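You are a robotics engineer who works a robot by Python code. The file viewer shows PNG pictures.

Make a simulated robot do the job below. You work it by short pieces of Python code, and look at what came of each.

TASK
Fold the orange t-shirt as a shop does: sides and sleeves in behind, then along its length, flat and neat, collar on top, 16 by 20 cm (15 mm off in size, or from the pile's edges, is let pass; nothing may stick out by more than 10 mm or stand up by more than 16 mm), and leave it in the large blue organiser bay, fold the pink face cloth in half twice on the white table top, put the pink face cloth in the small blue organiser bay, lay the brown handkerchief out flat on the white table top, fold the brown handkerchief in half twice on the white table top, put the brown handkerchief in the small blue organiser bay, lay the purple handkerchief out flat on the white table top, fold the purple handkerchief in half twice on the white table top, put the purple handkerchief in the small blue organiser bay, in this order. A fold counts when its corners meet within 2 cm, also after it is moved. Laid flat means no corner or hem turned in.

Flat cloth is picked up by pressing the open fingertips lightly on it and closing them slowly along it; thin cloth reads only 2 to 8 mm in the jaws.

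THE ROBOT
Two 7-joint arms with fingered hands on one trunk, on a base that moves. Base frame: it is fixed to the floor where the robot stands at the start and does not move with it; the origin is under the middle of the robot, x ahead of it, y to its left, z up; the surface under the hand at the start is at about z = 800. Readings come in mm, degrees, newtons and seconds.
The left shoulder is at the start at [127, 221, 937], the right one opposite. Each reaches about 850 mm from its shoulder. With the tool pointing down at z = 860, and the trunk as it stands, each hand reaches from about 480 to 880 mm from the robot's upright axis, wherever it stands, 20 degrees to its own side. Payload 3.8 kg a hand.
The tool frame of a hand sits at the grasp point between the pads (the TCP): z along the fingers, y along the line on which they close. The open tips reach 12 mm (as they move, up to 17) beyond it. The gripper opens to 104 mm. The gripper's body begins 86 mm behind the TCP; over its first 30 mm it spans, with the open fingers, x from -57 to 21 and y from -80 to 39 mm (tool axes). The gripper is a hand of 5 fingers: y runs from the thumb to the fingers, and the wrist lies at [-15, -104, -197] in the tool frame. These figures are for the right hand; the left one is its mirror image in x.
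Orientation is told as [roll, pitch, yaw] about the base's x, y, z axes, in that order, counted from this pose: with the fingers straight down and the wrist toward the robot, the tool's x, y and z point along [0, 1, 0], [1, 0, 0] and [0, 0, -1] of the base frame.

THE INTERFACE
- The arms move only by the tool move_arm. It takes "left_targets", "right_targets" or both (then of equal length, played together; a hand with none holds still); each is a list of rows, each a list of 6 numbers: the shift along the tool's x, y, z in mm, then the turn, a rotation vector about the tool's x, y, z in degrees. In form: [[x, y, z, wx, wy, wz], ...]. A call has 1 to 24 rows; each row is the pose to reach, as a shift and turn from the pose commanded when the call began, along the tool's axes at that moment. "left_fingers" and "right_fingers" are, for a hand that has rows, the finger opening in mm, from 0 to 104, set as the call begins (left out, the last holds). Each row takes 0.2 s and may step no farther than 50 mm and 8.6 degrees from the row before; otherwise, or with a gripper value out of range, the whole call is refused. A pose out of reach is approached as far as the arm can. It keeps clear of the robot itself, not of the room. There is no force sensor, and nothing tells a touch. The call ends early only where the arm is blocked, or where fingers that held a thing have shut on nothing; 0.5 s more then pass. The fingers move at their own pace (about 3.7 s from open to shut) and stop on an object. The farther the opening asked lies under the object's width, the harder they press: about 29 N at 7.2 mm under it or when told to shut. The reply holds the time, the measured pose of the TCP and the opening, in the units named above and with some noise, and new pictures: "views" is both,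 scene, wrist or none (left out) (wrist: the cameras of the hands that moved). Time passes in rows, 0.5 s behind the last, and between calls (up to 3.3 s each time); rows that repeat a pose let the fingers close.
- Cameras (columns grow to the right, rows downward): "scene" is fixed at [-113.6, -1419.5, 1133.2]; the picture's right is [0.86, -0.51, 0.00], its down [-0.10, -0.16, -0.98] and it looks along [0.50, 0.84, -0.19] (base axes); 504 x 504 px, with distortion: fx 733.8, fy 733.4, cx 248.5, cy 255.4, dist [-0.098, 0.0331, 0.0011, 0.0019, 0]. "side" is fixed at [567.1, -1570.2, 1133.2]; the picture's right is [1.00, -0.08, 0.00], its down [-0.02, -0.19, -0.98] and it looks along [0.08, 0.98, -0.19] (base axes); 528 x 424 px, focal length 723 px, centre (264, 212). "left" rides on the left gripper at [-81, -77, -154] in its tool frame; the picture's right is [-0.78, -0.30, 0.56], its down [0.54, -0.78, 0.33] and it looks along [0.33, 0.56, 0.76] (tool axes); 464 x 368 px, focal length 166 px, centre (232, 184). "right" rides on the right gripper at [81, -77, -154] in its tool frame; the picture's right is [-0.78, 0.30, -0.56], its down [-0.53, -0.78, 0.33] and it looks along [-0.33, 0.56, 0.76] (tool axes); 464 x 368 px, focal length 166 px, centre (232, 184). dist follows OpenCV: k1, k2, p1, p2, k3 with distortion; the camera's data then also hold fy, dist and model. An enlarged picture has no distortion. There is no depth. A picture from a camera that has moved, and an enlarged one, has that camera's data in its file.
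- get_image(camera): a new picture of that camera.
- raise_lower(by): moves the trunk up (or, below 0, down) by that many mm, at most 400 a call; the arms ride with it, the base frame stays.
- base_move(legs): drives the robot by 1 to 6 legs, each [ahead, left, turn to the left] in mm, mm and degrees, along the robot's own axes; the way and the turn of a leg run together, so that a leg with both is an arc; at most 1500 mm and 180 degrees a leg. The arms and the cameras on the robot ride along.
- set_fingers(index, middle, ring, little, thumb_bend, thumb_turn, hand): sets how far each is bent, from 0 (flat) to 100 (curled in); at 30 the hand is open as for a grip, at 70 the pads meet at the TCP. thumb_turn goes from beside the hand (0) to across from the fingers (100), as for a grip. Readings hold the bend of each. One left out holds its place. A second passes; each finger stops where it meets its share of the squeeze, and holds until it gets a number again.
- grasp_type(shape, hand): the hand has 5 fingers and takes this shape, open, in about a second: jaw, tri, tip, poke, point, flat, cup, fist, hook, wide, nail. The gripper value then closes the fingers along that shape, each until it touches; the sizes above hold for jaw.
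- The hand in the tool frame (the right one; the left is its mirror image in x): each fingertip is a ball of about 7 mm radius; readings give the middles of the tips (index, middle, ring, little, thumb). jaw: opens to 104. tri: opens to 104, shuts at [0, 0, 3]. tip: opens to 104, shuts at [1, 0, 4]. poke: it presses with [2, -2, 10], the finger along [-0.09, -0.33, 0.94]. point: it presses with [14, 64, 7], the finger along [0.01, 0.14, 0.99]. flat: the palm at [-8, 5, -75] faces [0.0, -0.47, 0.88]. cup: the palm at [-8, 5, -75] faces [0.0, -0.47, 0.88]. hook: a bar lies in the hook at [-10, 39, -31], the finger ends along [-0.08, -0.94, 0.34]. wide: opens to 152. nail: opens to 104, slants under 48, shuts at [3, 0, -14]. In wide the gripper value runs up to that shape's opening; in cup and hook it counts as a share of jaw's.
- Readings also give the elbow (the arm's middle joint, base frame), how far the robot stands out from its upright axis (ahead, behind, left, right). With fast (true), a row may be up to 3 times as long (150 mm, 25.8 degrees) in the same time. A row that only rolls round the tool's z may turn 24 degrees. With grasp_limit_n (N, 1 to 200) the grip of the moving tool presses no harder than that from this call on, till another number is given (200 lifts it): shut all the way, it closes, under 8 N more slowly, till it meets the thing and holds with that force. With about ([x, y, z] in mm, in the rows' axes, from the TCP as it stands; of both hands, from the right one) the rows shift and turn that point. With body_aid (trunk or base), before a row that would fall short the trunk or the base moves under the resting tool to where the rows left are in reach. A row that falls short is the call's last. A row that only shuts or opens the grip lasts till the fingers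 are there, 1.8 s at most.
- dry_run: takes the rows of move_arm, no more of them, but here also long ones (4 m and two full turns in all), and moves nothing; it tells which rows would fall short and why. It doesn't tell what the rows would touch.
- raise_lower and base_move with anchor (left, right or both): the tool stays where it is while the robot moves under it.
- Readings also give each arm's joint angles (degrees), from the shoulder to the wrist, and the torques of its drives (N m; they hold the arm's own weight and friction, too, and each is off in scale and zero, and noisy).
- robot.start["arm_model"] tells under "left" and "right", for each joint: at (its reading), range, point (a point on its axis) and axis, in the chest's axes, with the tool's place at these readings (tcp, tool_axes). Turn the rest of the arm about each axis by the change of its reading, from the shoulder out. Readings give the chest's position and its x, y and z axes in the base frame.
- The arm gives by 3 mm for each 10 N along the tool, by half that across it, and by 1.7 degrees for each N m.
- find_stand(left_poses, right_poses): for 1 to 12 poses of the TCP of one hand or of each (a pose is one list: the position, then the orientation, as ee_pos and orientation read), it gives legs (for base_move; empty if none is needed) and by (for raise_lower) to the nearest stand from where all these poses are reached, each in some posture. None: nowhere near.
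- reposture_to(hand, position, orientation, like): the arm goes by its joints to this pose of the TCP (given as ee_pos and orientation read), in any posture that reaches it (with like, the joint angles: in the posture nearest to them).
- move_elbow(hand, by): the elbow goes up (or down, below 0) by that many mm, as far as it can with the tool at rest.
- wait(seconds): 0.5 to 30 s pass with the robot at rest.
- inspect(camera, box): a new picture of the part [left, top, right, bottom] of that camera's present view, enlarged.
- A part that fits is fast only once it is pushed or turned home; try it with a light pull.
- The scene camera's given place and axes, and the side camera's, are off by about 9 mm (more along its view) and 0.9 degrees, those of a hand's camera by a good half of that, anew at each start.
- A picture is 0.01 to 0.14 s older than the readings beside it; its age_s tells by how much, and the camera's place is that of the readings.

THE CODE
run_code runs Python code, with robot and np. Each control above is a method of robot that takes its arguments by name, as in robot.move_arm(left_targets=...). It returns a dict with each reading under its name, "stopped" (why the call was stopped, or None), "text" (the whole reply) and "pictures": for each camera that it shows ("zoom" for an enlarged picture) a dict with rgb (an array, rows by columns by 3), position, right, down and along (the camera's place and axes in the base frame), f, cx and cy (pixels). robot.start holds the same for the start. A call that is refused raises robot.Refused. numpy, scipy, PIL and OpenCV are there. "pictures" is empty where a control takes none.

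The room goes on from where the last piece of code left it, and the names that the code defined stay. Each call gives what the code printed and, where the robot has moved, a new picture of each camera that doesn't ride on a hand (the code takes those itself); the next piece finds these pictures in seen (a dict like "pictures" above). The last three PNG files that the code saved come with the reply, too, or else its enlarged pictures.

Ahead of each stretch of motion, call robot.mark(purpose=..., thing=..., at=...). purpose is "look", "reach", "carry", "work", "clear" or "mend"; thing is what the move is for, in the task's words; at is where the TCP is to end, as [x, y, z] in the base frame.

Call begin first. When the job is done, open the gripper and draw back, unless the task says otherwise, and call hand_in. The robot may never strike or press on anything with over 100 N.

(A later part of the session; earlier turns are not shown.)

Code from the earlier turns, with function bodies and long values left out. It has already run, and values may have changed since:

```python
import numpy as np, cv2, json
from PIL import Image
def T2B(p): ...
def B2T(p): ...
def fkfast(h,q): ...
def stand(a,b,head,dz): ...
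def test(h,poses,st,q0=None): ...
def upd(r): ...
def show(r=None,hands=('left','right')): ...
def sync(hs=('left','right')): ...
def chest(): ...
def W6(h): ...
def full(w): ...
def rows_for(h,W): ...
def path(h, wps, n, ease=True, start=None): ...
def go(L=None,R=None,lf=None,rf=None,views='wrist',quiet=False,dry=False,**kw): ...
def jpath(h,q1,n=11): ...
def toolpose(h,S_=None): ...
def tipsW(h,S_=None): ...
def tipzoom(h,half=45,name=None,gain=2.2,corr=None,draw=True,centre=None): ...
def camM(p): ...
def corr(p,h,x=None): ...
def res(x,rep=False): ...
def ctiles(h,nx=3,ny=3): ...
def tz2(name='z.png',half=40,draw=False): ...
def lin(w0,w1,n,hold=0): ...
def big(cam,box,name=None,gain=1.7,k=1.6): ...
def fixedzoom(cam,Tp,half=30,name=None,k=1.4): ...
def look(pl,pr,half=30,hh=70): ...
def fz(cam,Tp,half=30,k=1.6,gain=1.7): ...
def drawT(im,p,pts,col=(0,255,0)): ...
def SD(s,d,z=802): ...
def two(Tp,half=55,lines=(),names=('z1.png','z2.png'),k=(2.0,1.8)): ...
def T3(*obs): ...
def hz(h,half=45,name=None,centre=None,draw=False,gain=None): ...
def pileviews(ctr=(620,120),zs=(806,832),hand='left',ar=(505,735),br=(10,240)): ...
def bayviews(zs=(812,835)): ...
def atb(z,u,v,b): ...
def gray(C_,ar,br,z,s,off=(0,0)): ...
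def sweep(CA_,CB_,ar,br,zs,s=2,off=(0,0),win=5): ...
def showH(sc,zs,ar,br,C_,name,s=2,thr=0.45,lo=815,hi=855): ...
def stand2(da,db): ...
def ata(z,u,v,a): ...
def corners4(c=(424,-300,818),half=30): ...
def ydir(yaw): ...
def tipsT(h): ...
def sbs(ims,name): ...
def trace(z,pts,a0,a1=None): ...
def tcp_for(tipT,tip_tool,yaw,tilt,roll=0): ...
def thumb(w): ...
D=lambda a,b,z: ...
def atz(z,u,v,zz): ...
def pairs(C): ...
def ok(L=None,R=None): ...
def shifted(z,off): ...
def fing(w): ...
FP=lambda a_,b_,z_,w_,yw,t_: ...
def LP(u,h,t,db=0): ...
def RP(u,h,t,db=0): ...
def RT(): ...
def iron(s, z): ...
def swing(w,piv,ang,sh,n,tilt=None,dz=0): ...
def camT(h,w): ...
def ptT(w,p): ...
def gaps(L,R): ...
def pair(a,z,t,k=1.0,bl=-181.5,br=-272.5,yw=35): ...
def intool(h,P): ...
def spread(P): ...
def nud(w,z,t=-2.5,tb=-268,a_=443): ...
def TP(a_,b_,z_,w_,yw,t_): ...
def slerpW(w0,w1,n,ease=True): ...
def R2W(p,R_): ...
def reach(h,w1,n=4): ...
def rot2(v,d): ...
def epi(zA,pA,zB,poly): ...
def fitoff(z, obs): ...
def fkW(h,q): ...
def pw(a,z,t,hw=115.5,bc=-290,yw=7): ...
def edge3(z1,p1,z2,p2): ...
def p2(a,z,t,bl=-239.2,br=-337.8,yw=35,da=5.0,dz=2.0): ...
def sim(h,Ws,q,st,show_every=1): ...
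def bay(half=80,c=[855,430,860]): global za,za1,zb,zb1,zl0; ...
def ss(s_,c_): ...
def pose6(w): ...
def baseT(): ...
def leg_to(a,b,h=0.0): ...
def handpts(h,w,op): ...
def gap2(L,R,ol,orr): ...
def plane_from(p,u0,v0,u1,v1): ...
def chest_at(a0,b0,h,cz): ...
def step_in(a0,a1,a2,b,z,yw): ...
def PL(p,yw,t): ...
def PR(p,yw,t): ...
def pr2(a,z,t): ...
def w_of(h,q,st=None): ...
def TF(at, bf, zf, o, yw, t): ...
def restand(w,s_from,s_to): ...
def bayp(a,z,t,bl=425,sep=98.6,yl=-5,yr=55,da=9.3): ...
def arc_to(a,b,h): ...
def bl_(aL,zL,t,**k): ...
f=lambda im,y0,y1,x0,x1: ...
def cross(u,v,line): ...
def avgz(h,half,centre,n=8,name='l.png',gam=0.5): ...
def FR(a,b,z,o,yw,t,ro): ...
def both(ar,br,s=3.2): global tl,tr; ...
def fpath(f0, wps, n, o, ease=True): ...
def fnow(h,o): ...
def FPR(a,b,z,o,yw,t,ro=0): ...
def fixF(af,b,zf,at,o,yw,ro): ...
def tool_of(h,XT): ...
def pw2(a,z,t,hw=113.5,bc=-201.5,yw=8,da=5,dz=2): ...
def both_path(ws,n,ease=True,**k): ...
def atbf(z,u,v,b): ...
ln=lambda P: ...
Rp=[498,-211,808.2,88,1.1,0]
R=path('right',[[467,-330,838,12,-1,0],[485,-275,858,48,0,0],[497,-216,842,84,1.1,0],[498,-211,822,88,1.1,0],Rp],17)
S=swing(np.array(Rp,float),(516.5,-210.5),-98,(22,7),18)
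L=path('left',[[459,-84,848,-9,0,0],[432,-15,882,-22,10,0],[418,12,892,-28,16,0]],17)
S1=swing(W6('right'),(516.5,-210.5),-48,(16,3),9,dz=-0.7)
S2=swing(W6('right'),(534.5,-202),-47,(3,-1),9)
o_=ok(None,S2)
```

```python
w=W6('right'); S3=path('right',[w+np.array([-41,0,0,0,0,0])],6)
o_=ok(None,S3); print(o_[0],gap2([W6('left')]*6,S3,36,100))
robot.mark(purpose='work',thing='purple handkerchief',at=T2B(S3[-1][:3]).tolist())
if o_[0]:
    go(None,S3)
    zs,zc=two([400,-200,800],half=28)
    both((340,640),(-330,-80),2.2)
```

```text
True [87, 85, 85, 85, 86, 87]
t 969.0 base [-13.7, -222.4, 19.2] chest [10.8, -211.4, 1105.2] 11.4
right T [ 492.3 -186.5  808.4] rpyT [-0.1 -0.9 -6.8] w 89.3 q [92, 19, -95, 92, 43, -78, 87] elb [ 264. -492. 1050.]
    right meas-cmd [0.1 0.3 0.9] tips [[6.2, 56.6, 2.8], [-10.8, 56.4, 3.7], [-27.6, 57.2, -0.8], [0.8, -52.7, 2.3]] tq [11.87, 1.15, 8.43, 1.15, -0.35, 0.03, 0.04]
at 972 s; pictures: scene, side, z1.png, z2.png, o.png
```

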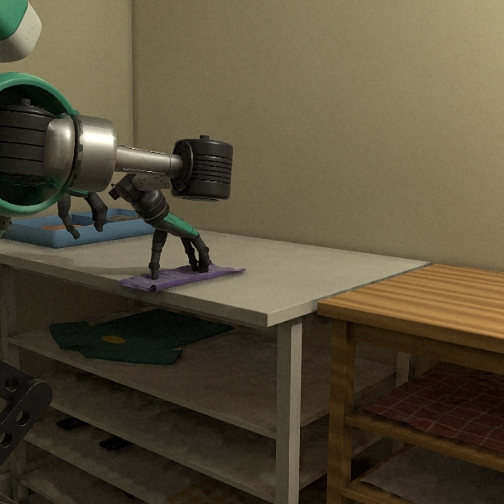

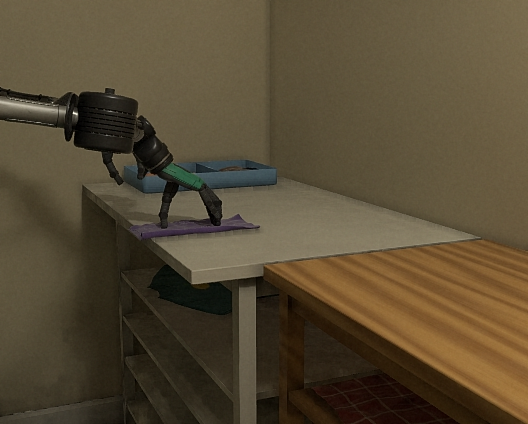

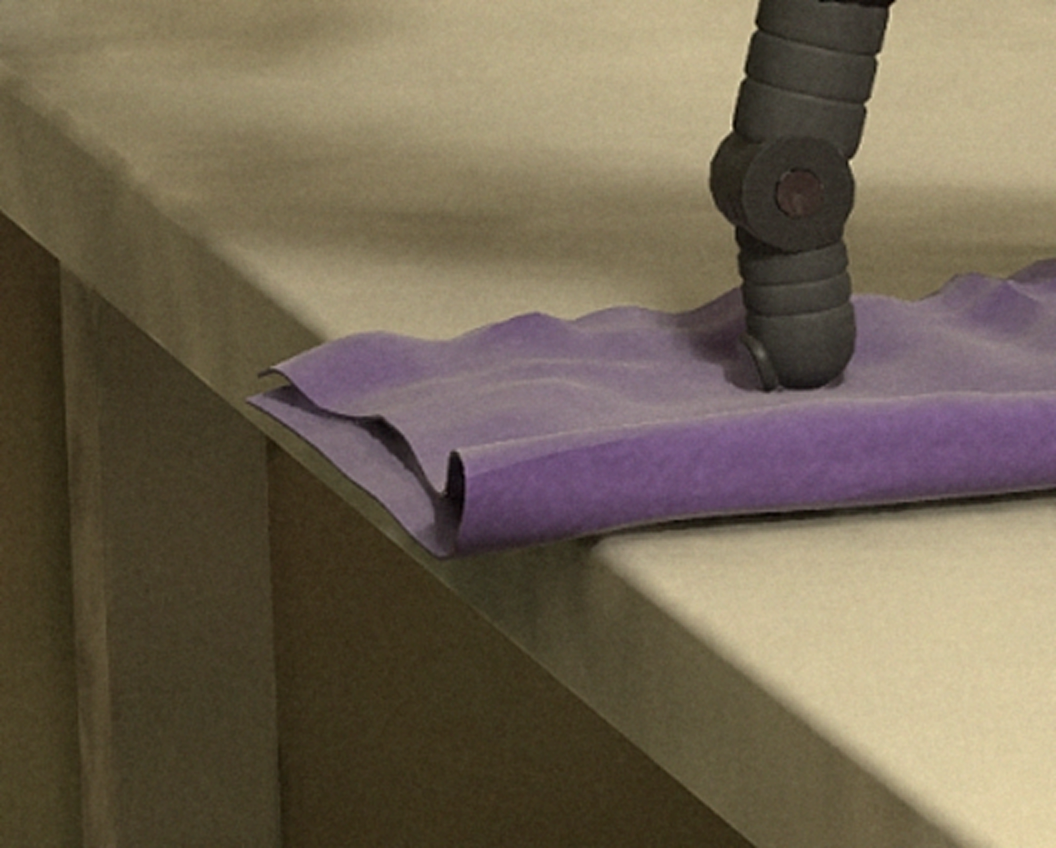

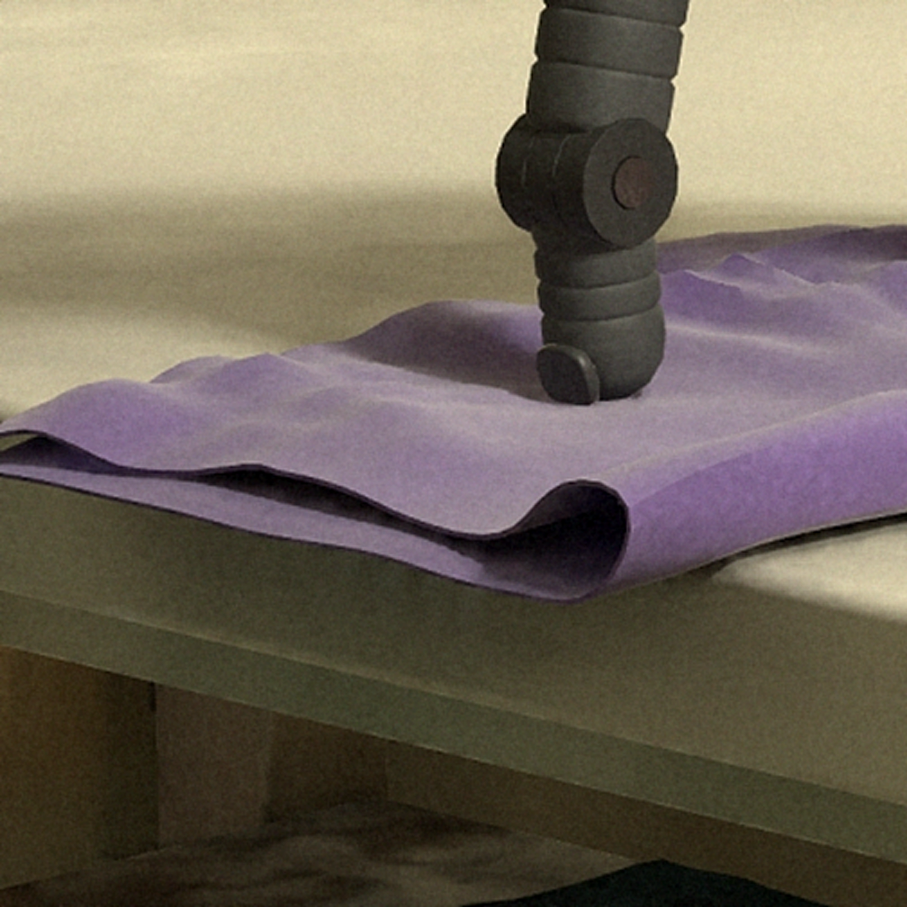

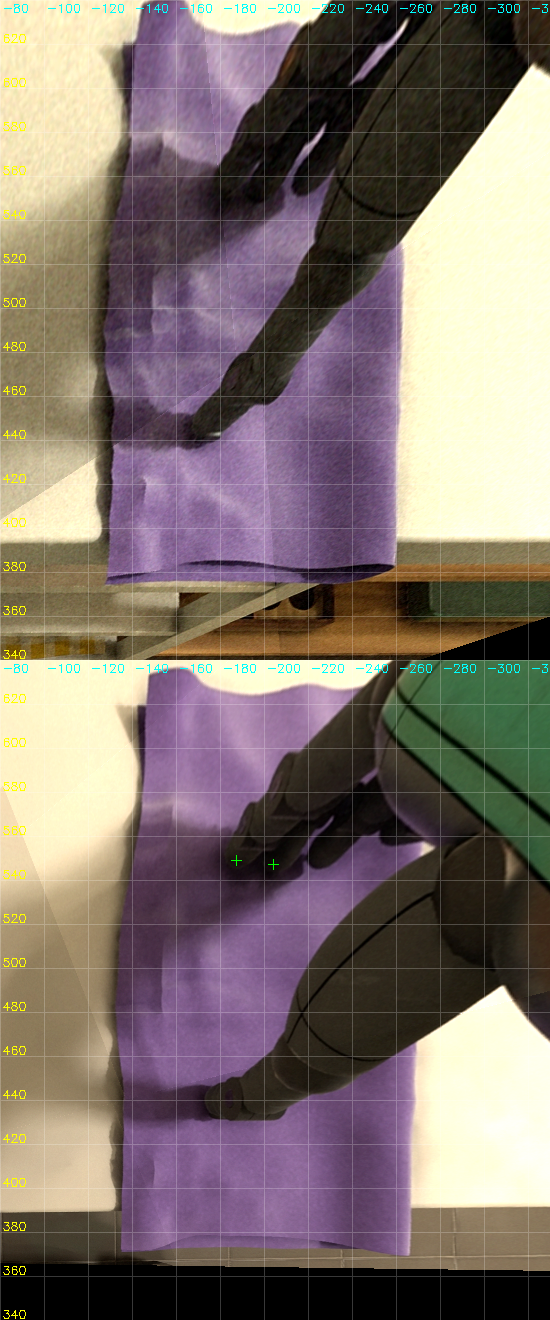

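```python
w=W6('right')
S4=[w+np.array(d+[0,0,0]) for d in ([-2.5,0,0],[-5,0,0],[-5.5,0,5],[-6,0,16],[-9,-4,28])]
go(None,S4,quiet=True,views=None)
eL=TP(385,-147,775,44,-35,52); eR=TP(377,-251,771,44,35,52); print(eL,eR,ptT(eL,fing(44)),ptT(eR,fing(44)))
R=path('right',[[430,-235,852,10,14,0],[368,-252,830,27,38,0],eR+np.array([-22,-2,4,-1,-2,0]),eR],16)
L=path('left',[[395,-50,872,-31,28,0],[368,-128,826,-34,44,0],eL+np.array([-22,2,4,1,-2,0]),eL],16)
orr=[max(44,100-5.6*(i+1)) for i in range(16)]
print(ok(L,R)); print([gap2([l],[r_],44,o)[0] for l,r_,o in zip(L,R,orr)])
for l,r_,o in zip(L,R,orr): print(np.round(ptT(l,thumb(44))),np.round(ptT(l,fing(44))),np.round(ptT(r_,thumb(o))),np.round(ptT(r_,fing(o))))
```

```text
[ 397.6760896  -156.24212587  800.43560225  -35.           52.
    0.        ] [ 390.02023546 -242.24936536  796.43560225   35.           52.
    0.        ] [ 415.23640666 -168.53799225  821.37687573] [ 407.58055252 -229.95349898  817.37687573]
(True, 'every row is in reach\nleft fingertips at the last pose, as now bent (base frame): [[443.0, -29.0, 818.0], [448.0, -13.0, 818.0], [450.0, 4.0, 821.0], [446.0, 21')
[103, 107, 112, 118, 126, 135, 141, 128, 116, 104, 91, 77, 62, 55, 53, 52]
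[391.  18. 878.] [441.  -9. 895.] [ 423. -192.  833.] [ 532. -202.  837.]
[388.   9. 875.] [438. -18. 894.] [ 419. -201.  836.] [ 523. -207.  842.]
[385.  -2. 871.] [433. -29. 892.] [ 413. -212.  838.] [ 512. -212.  847.]
[381. -14. 866.] [428. -41. 889.] [ 407. -223.  839.] [ 499. -218.  851.]
[377. -27. 860.] [423. -54. 885.] [ 400. -233.  840.] [ 485. -224.  855.]
[373. -41. 853.] [417. -68. 881.] [ 392. -241.  839.] [ 470. -228.  858.]
[368. -56. 845.] [411. -83. 876.] [ 382. -248.  836.] [ 453. -231.  859.]
[362. -71. 836.] [403. -98. 869.] [ 370. -253.  831.] [ 433. -235.  858.]
[357. -86. 826.] [ 396. -112.  861.] [ 359. -258.  825.] [ 413. -238.  854.]
[ 353. -100.  816.] [ 391. -126.  854.] [ 352. -260.  818.] [ 398. -240.  850.]
[ 352. -113.  806.] [ 388. -138.  846.] [ 349. -261.  810.] [ 391. -240.  846.]
[ 354. -127.  795.] [ 388. -151.  838.] [ 351. -260.  799.] [ 389. -238.  838.]
[ 358. -140.  785.] [ 391. -162.  829.] [ 353. -256.  785.] [ 388. -235.  828.]
[ 363. -145.  779.] [ 395. -167.  824.] [ 354. -254.  776.] [ 386. -232.  821.]
[ 373. -147.  776.] [ 404. -168.  822.] [ 362. -252.  773.] [ 394. -231.  819.]
[ 385. -147.  775.] [ 415. -169.  821.] [ 377. -251.  771.] [ 408. -230.  817.]
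at 975 s; pictures: scene, side
```

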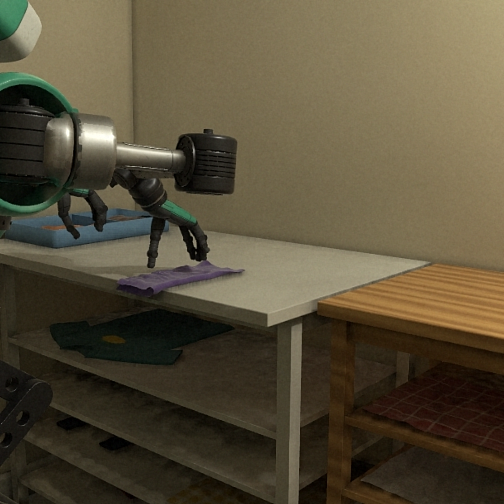

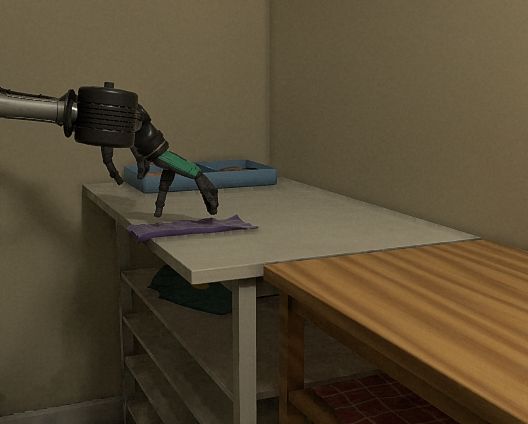

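```python
zs,zc=two([395,-190,800],half=24)
both((340,460),(-300,-100),3.5)
```

```text
at 975 s; pictures: z1.png, z2.png, o.png
```

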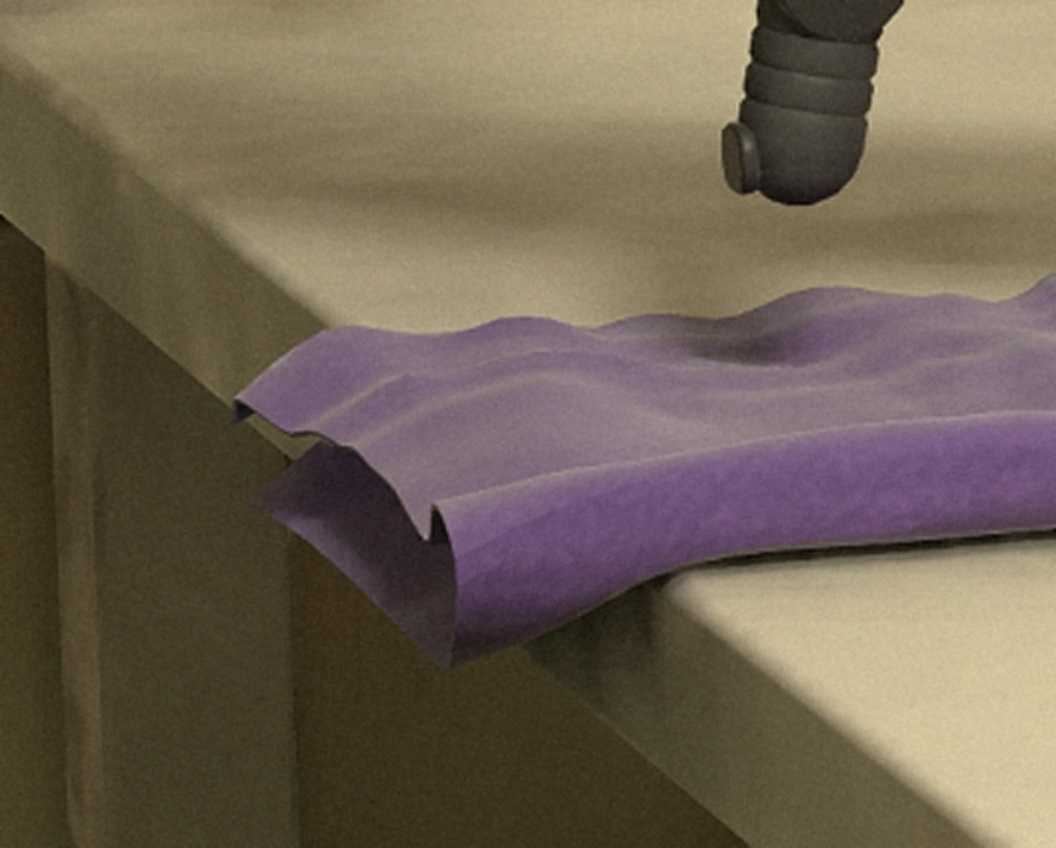

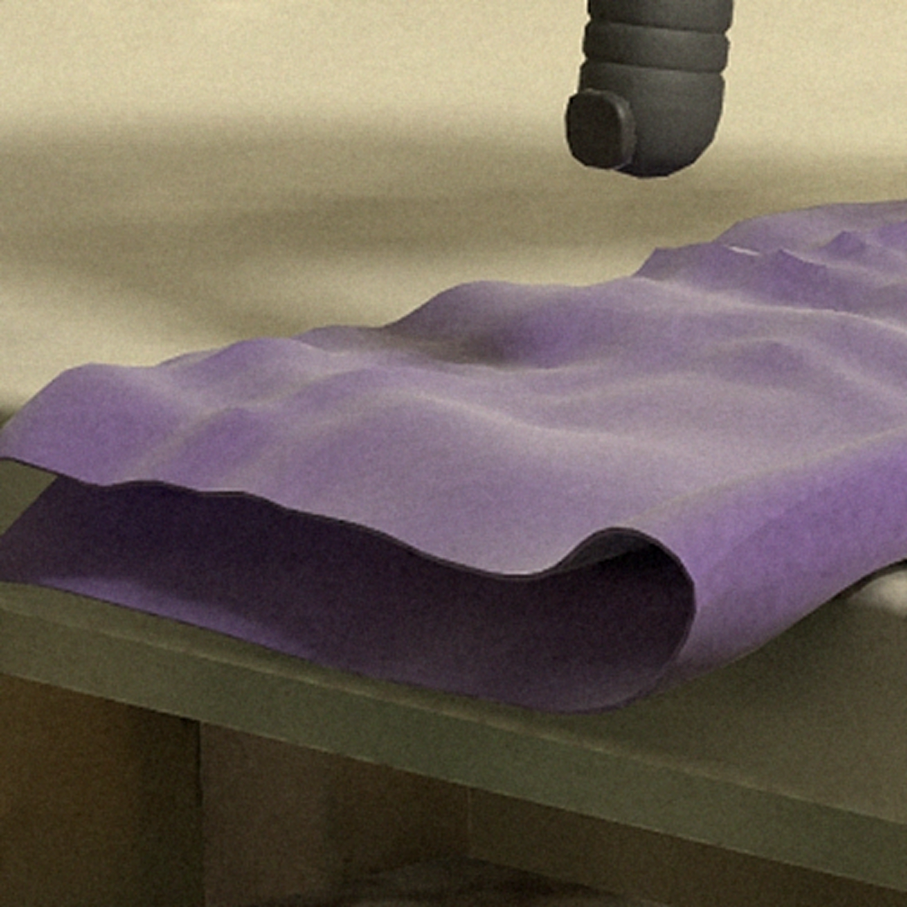

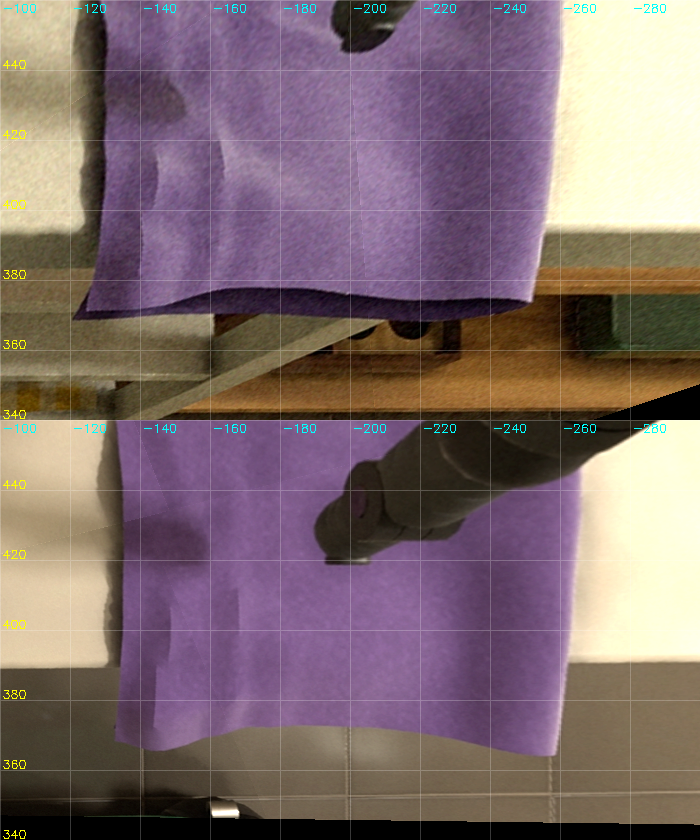

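```python
eL=TP(385,-146.5,773,46,-35,52); eR=TP(377,-248,769,46,35,52)
R=path('right',[[425,-235,854,10,14,0],[360,-250,830,27,38,0],eR+np.array([-30,-3,2,-1,-2,0]),eR],17)
L=path('left',[[392,-50,872,-31,28,0],[364,-126,824,-34,44,0],eL+np.array([-28,3,2,1,-2,0]),eL],17)
orr=[max(46,100-5.6*(i+1)) for i in range(17)]
o_=ok(L,R); print(o_[0],[gap2([l],[r_],46,o)[0] for l,r_,o in zip(L,R,orr)])
for l,r_,o in list(zip(L,R,orr))[7:]: print(np.round(ptT(l,thumb(46))),np.round(ptT(l,fing(46))),np.round(ptT(r_,thumb(o))),np.round(ptT(r_,fing(o))))
robot.mark(purpose='reach',thing='purple handkerchief',at=T2B(eL[:3]).tolist())
if o_[0]:
    go(L,R,46,46)
    print(np.round(tipsT('left'),1),np.round(tipsT('right'),1))
    pl,il=hz('left',44,centre=[388,-150,792]); pr,ir=hz('right',44,centre=[380,-245,788])
    Image.fromarray(il).save('z1.png'); Image.fromarray(ir).save('z2.png')
    z,im=fz('side',[392,-220,792],half=26,k=1.8,gain=2.2); Image.fromarray(im).save('z3.png')
```

```text
True [103, 107, 111, 117, 125, 133, 143, 132, 120, 108, 96, 84, 68, 57, 53, 50, 48]
[360. -64. 838.] [403. -92. 872.] [ 369. -250.  835.] [ 433. -233.  860.]
[354. -78. 828.] [ 396. -105.  864.] [ 357. -254.  829.] [ 413. -236.  857.]
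[350. -92. 818.] [ 390. -119.  856.] [ 347. -257.  822.] [ 396. -238.  853.]
[ 348. -105.  808.] [ 386. -131.  848.] [ 340. -259.  814.] [ 386. -238.  848.]
[ 348. -118.  798.] [ 385. -143.  840.] [ 341. -260.  804.] [ 383. -237.  843.]
[ 351. -131.  786.] [ 385. -155.  831.] [ 343. -257.  789.] [ 381. -234.  831.]
[ 354. -141.  777.] [ 388. -164.  823.] [ 345. -253.  776.] [ 380. -231.  821.]
[ 360. -145.  775.] [ 393. -167.  822.] [ 348. -251.  771.] [ 380. -229.  818.]
[ 373. -146.  773.] [ 404. -168.  821.] [ 362. -249.  769.] [ 394. -227.  817.]
[ 385. -146.  773.] [ 416. -169.  821.] [ 377. -248.  769.] [ 409. -226.  817.]
t 979.0 base [-13.7, -222.4, 19.2] chest [10.9, -211.4, 1105.3] 11.4
left T [ 398.4 -155.8  799.9] rpyT [ -0.2 -51.8 -34.8] w 44.5 q [67, 59, -103, 121, -66, -43, 126] elb [119. 254. 993.]
right T [ 389.8 -239.1  795.1] rpyT [  0.1 -52.   35.1] w 46.4 q [73, 57, -111, 121, -66, -49, 126] elb [ 139. -652. 1000.]
    left meas-cmd [0.2 0.3 0.7] tips [[-5.6, 29.7, 4.3], [10.9, 30.3, 3.7], [28.3, 29.2, 0.4], [0.4, -31.4, 3.0]] tq [6.37, 2.27, 7.74, 3.07, -0.84, -0.56, -0.02]
    right meas-cmd [-0.7 -0.2 -0.1] tips [[6.5, 30.0, 3.9], [-11.0, 30.2, 4.7], [-27.8, 31.4, 0.1], [0.4, -31.5, 2.7]] tq [8.21, 2.48, 8.43, 5.26, -0.69, -0.8, 0.01]
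[[ 413.  -172.8  820.6]
 [ 422.4 -159.2  821.4]
 [ 429.7 -143.1  822.5]
 [ 431.7 -127.1  833. ]
 [ 384.6 -145.7  773.4]] [[ 403.7 -221.4  816.3]
 [ 414.4 -235.3  816. ]
 [ 421.7 -250.7  819.8]
 [ 422.6 -268.3  826.3]
 [ 375.4 -248.7  768.6]]
at 979 s; pictures: scene, side, z1.png, z2.png, z3.png
```

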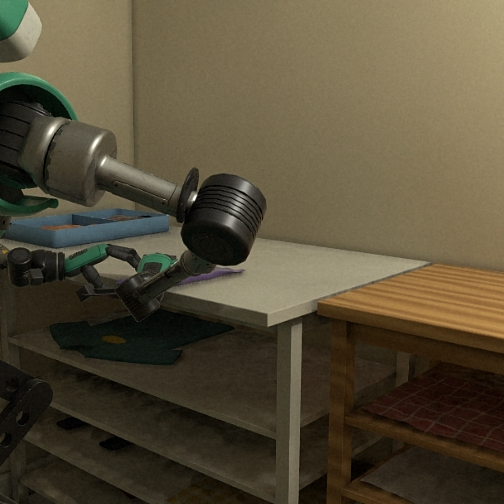

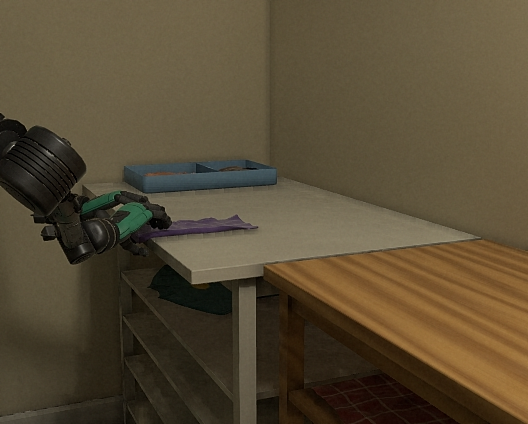

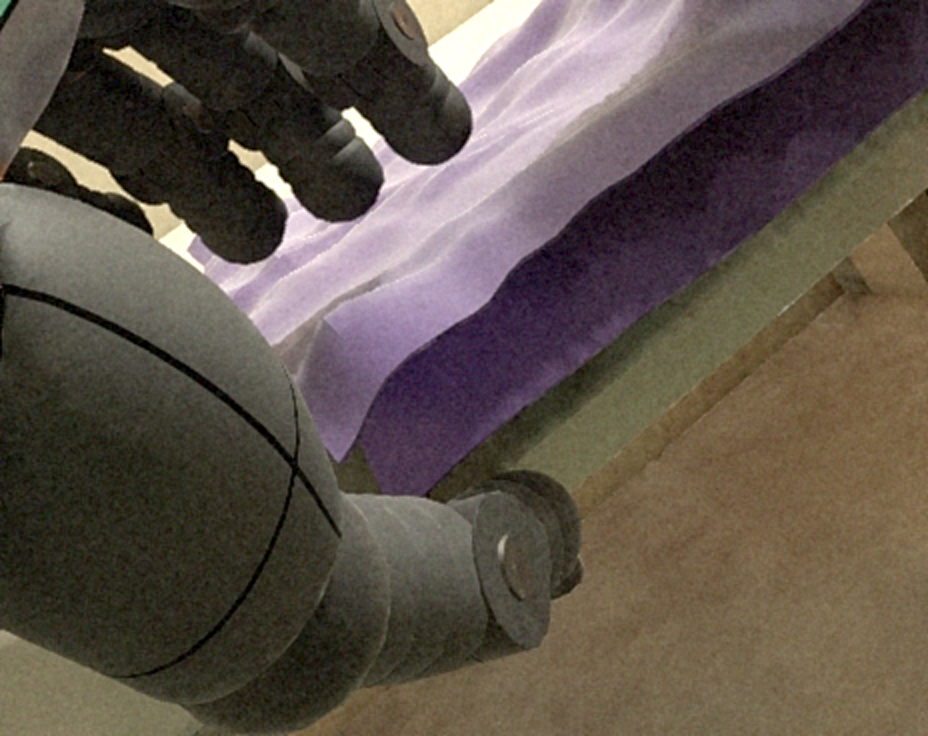

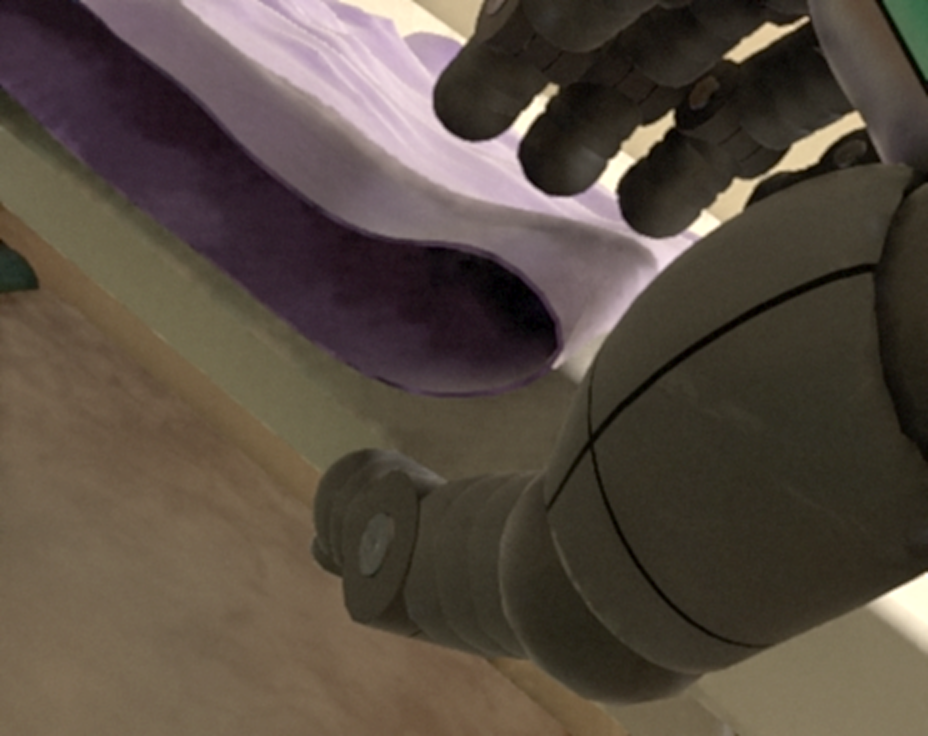

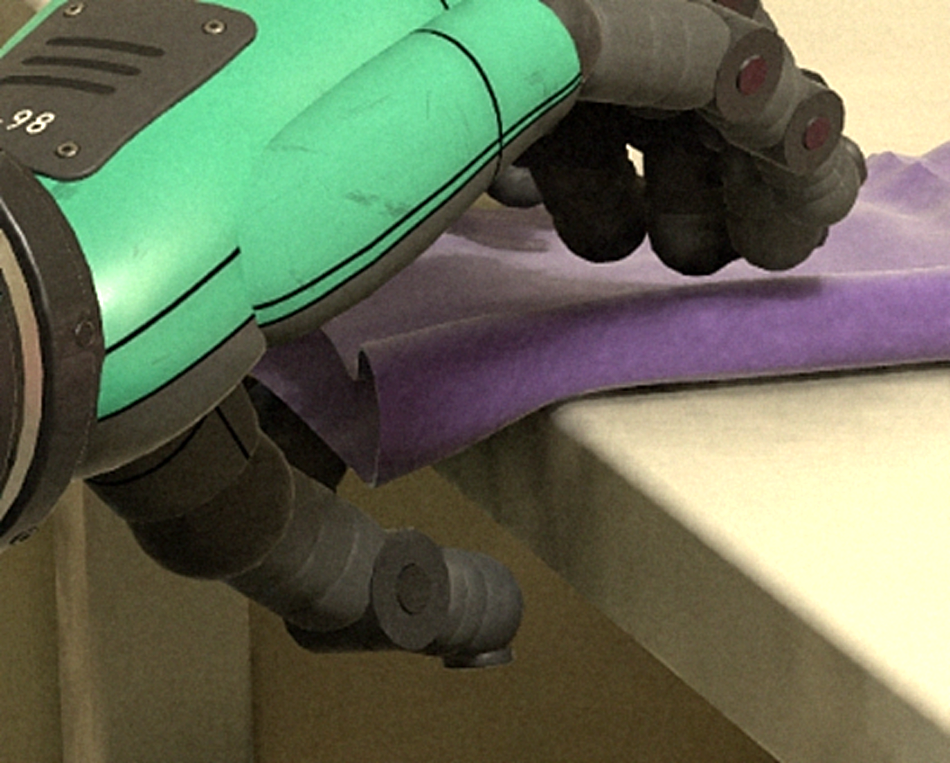

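```python
print('R thumb',np.round(atbf(z,474,603,-250),1),'edge',atz(z,700,512,797.5),atz(z,900,662,797.5),atz(z,560,405,797.5), 'flap',np.round(atbf(z,372,486,-255),1))
p2r,i2=hz('right',36,centre=[375,-142,782]); Image.fromarray(i2).save('z1.png')
p2l,i3=hz('left',36,centre=[385,-245,785]); Image.fromarray(i3).save('z2.png')
zc,i4=fz('scene',[385,-150,790],half=20,k=1.8,gain=2.4); Image.fromarray(i4).save('z3.png')
print(np.round(B2T(pl['position'])),np.round(B2T(pr['position'])))
```

```text
R thumb [ 382.3 -250.   768.2] edge [ 393.9 -328.1  797.5] [ 394.9 -416.6  797.5] [ 393.4 -258.5  797.5] flap [ 367.2 -255.   787.7]
[ 215. -126.  837.] [ 202. -272.  832.]
at 979 s; pictures: z1.png, z2.png, z3.png
```

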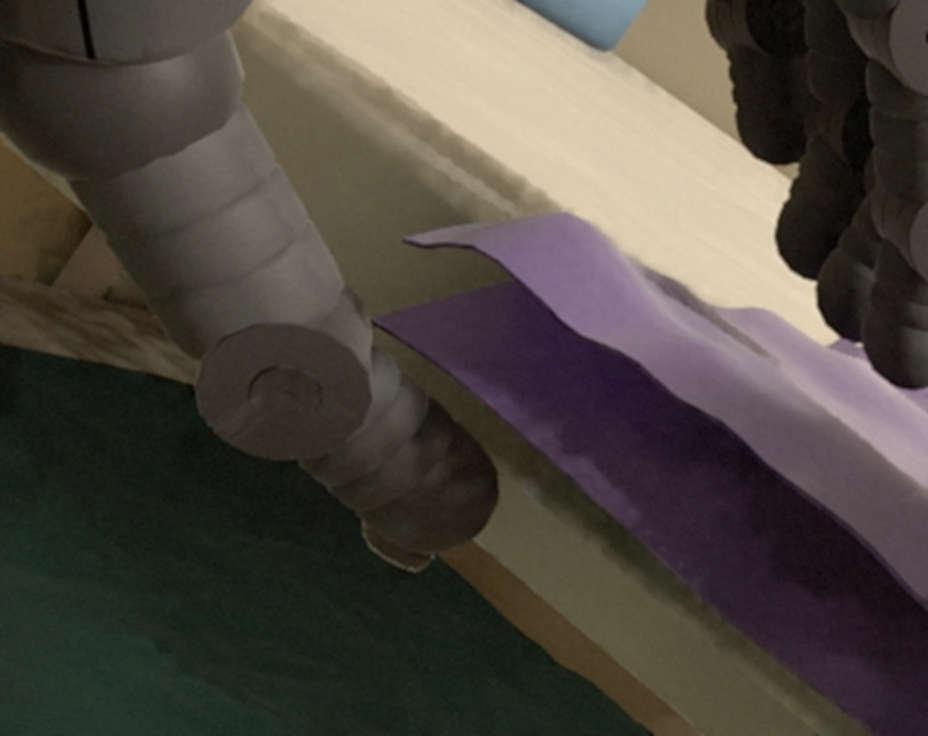

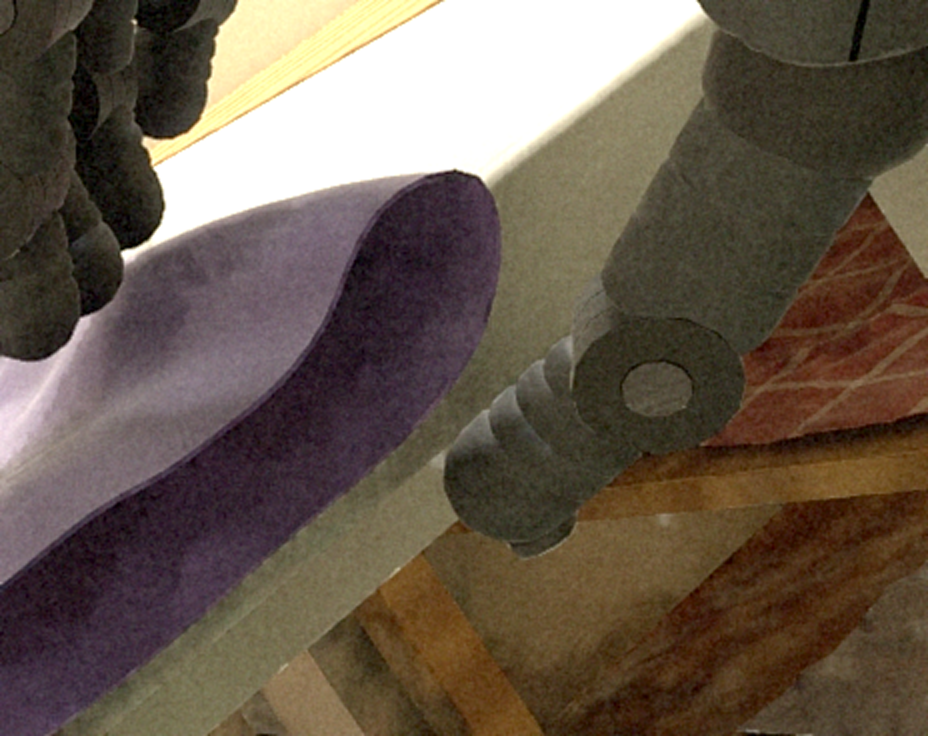

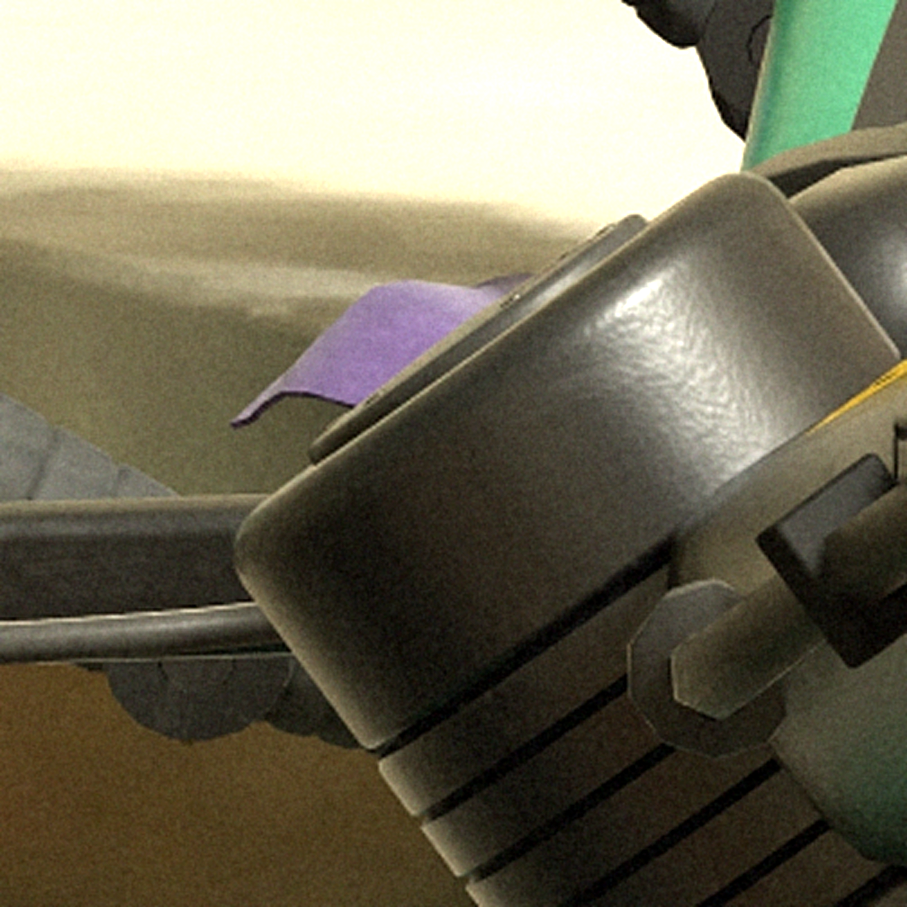

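```python
q_=shifted(p2r,-np.array([10,3,4.0]))
th=T3((pl,523/2,530/2),(q_,434/2,484/2)); tc=T3((pl,340/2,462/2),(q_,403/2,240/2)); lc=T3((pl,398/2,520/2),(q_,372/2,320/2))
print(np.round(tc-th,1),np.round(lc-th,1))
```

```text
[ 382.6 -145.4  775.1] [array([-0.9, -1.3]), array([-1.2,  1.1])]
[ 371.6 -132.2  798.4] [array([-0.6, -0.9]), array([-0.8,  0.7])]
[ 372.8 -133.7  788.8] [array([-0.4, -0.6]), array([-0.5,  0.5])]
[-11.   13.2  23.3] [-9.7 11.7 13.6]
at 979 s; pictures: none, as the robot has not moved
```

```python
os_=[40.4,34.8,29.2,23.6,18,12.4,6.8,4,4,4,4]
zt=[778,783,788,792.5,797,801.5,805.5,808.5,809.5,809.5,809.5]
at=[384.5,384.3,384,384,384,383.7,383.5,383.5,383.5,383.5,383.5]
L=[TP(at[i],-147-min(1.5,0.5*i),zt[i],os_[i],-35,52) for i in range(11)]; R=[TP(at[i]-7.5,-248,zt[i]-4.5,os_[i],35,52) for i in range(11)]
o_=ok(L,R); print(o_[0],gap2(L[-1:],R[-1:],4,4))
robot.mark(purpose='work',thing='purple handkerchief',at=T2B(L[-1][:3]).tolist())
if o_[0]:
    go(L,R,0,0,grasp_limit_n=7)
    pl,il=hz('left',32); pr,ir=hz('right',32)
    p2r,i2=hz('right',30,centre=[378,-150,814]); p2l,i3=hz('left',30,centre=[392,-242,816])
    Image.fromarray(np.hstack([il,ir])).save('z1.png'); Image.fromarray(np.hstack([i2,i3])).save('z2.png')
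```

```text
True [75]
t 981.4 base [-13.7, -222.4, 19.2] chest [10.9, -211.5, 1105.3] 11.4
left T [ 386.1 -150.8  819. ] rpyT [ -0.2 -51.7 -34.7] w 0.0 q [68, 62, -102, 126, -64, -43, 123] elb [ 108.  264. 1003.]
right T [ 378.3 -246.1  814.6] rpyT [  0.1 -52.   35.1] w 0.0 q [73, 60, -110, 126, -64, -48, 123] elb [ 127. -663. 1010.]
    left meas-cmd [ 0.  -0.2 -0.2] tips [[-6.2, 3.8, 4.4], [10.8, 3.0, 5.5], [27.7, 0.2, 0.8], [-0.3, -9.5, 4.5]] tq [5.68, 2.25, 7.49, 2.35, -0.9, -0.59, 0.01]
    right meas-cmd [-0.6  0.2 -0.1] tips [[6.7, 5.2, 5.5], [-12.2, 2.3, 5.4], [-27.8, -0.6, 0.1], [0.5, -10.0, 3.6]] tq [7.6, 3.33, 7.84, 4.87, -0.73, -0.77, 0.05]
at 982 s; pictures: scene, side, z1.png, z2.png
```

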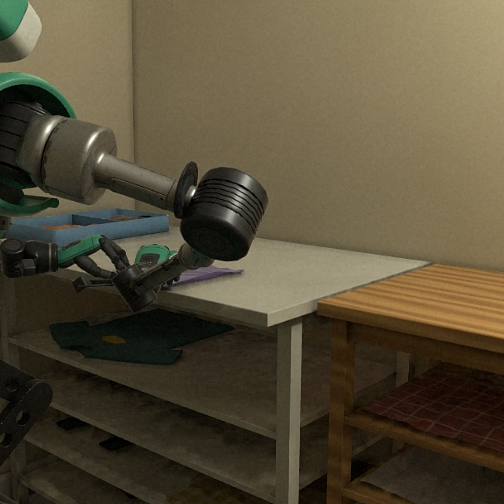

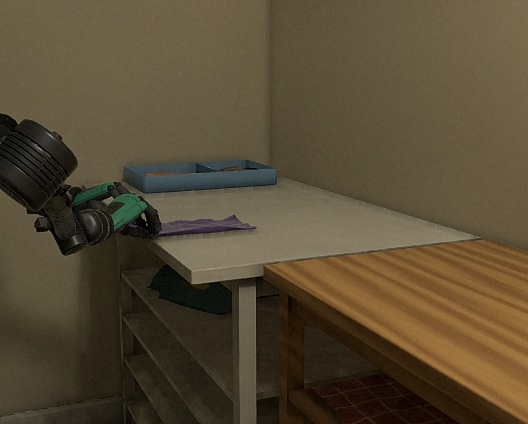

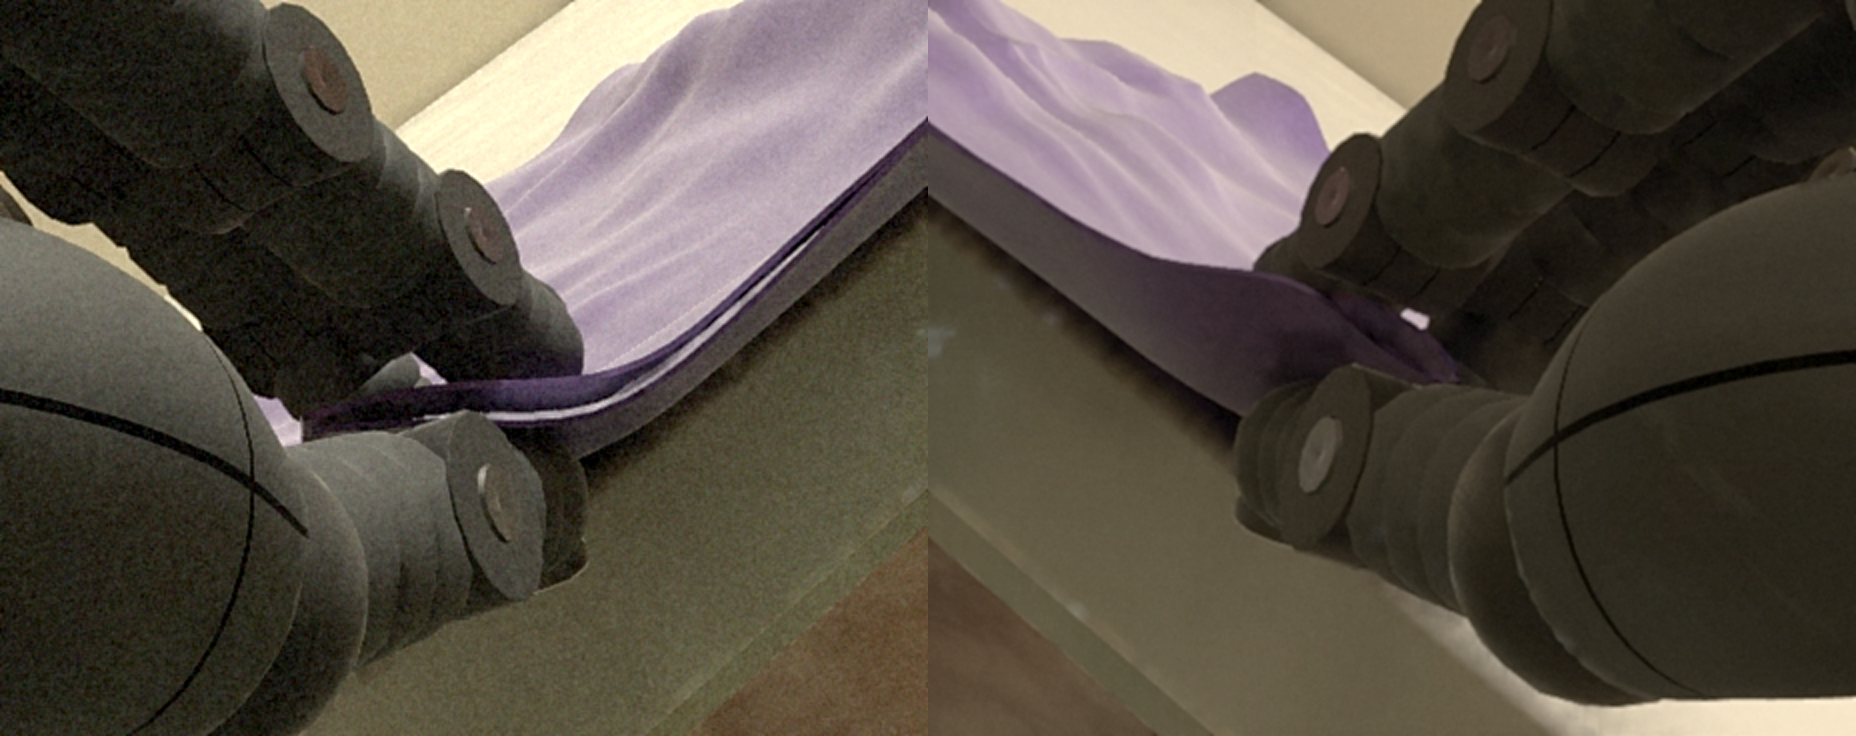

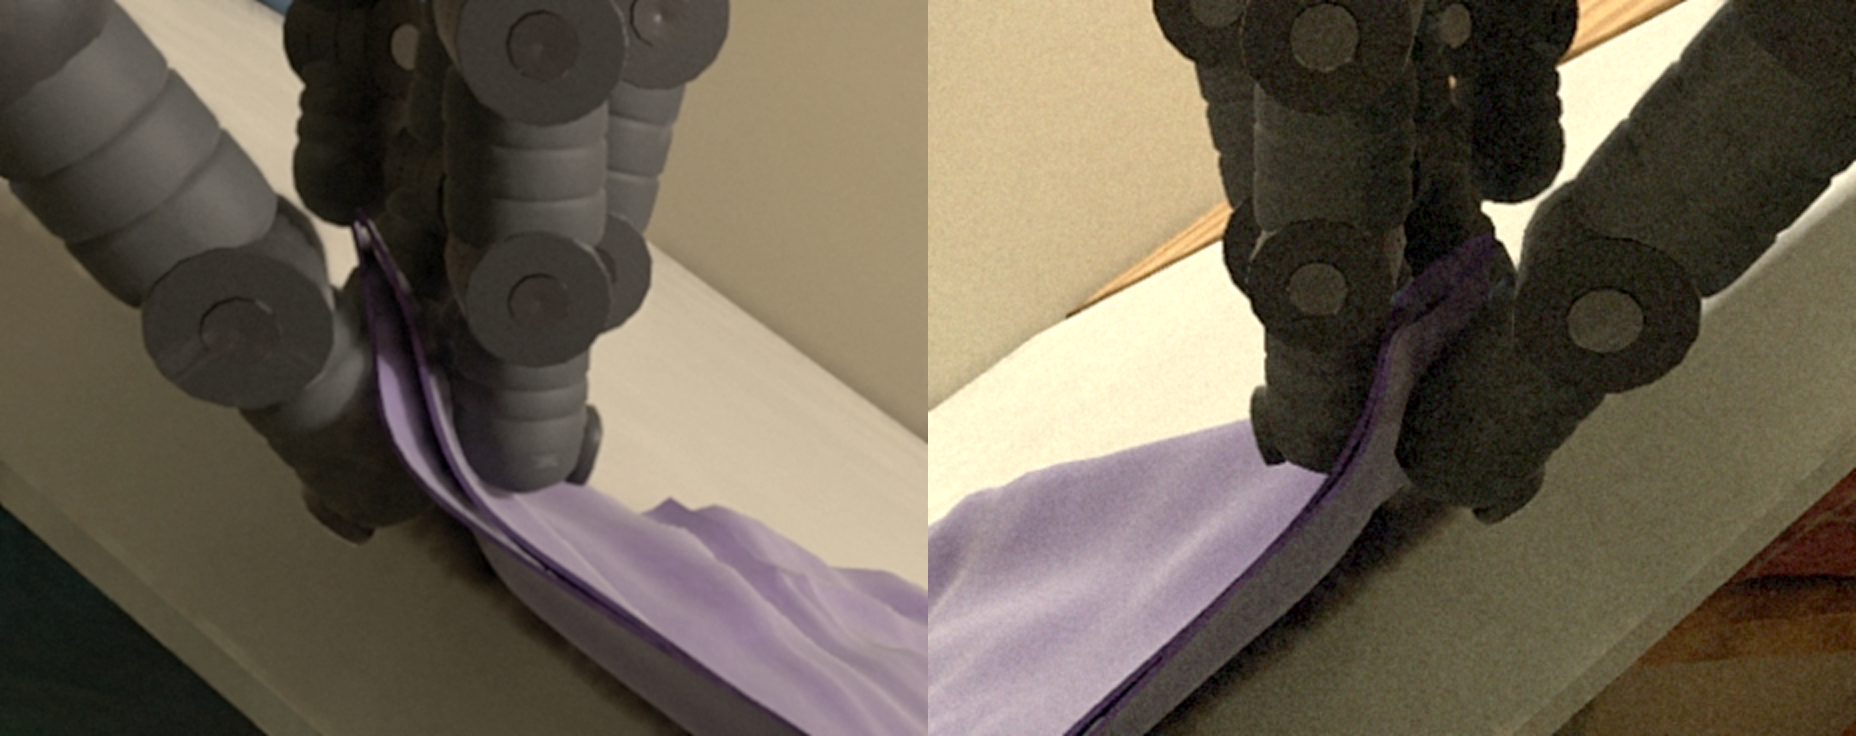

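```python
K2=dict(hw=48,bc=-198.5,yw=35,da=4.5,dz=2.2)
L,R=both_path([(396,865,46),(420,940,37),(428,1005,29),(422,1056,24)],15,**K2)
o_=ok(L,R); print(o_[0],min(gap2(L,R,4,4)))
robot.mark(purpose='work',thing='purple handkerchief',at=T2B(L[-1][:3]).tolist())
if o_[0]:
    go(L,R)
    zs,zc=two([430,-200,930],half=85)
    p2r,i2=hz('right',30,centre=W6('left')[:3]-[10,3,4]); p2l,i3=hz('left',30,centre=W6('right')[:3]+[10,3,4]); Image.fromarray(np.hstack([i2,i3])).save('z3.png')
```

```text
True 62
t 985.0 base [-13.7, -222.4, 19.2] chest [10.7, -211.4, 1105.5] 11.4
left T [ 425.9 -151.9 1059.4] rpyT [ -0.3 -23.9 -35. ] w 0.0 q [134, 58, -106, 127, 68, -41, 51] elb [ 134.  250. 1188.]
right T [ 416.4 -245.7 1053.7] rpyT [  0.2 -23.8  35.3] w 0.0 q [140, 57, -112, 129, 66, -40, 56] elb [ 133. -653. 1202.]
    left meas-cmd [-0.6 -1.4  1.2] tips [[-5.6, 5.0, 5.3], [11.4, 2.3, 4.0], [27.7, 0.2, 0.8], [-1.1, -8.2, 4.5]] tq [7.65, -1.26, 8.54, -2.97, -1.11, -0.05, -0.08]
    right meas-cmd [-1.1  0.8 -0.1] tips [[7.0, 5.9, 5.6], [-10.5, 1.7, 5.6], [-27.8, -0.6, 0.1], [0.5, -10.0, 3.6]] tq [9.91, 1.03, 8.63, -4.99, -0.78, 0.01, -0.12]
at 987 s; pictures: scene, side, z1.png, z2.png, z3.png
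```

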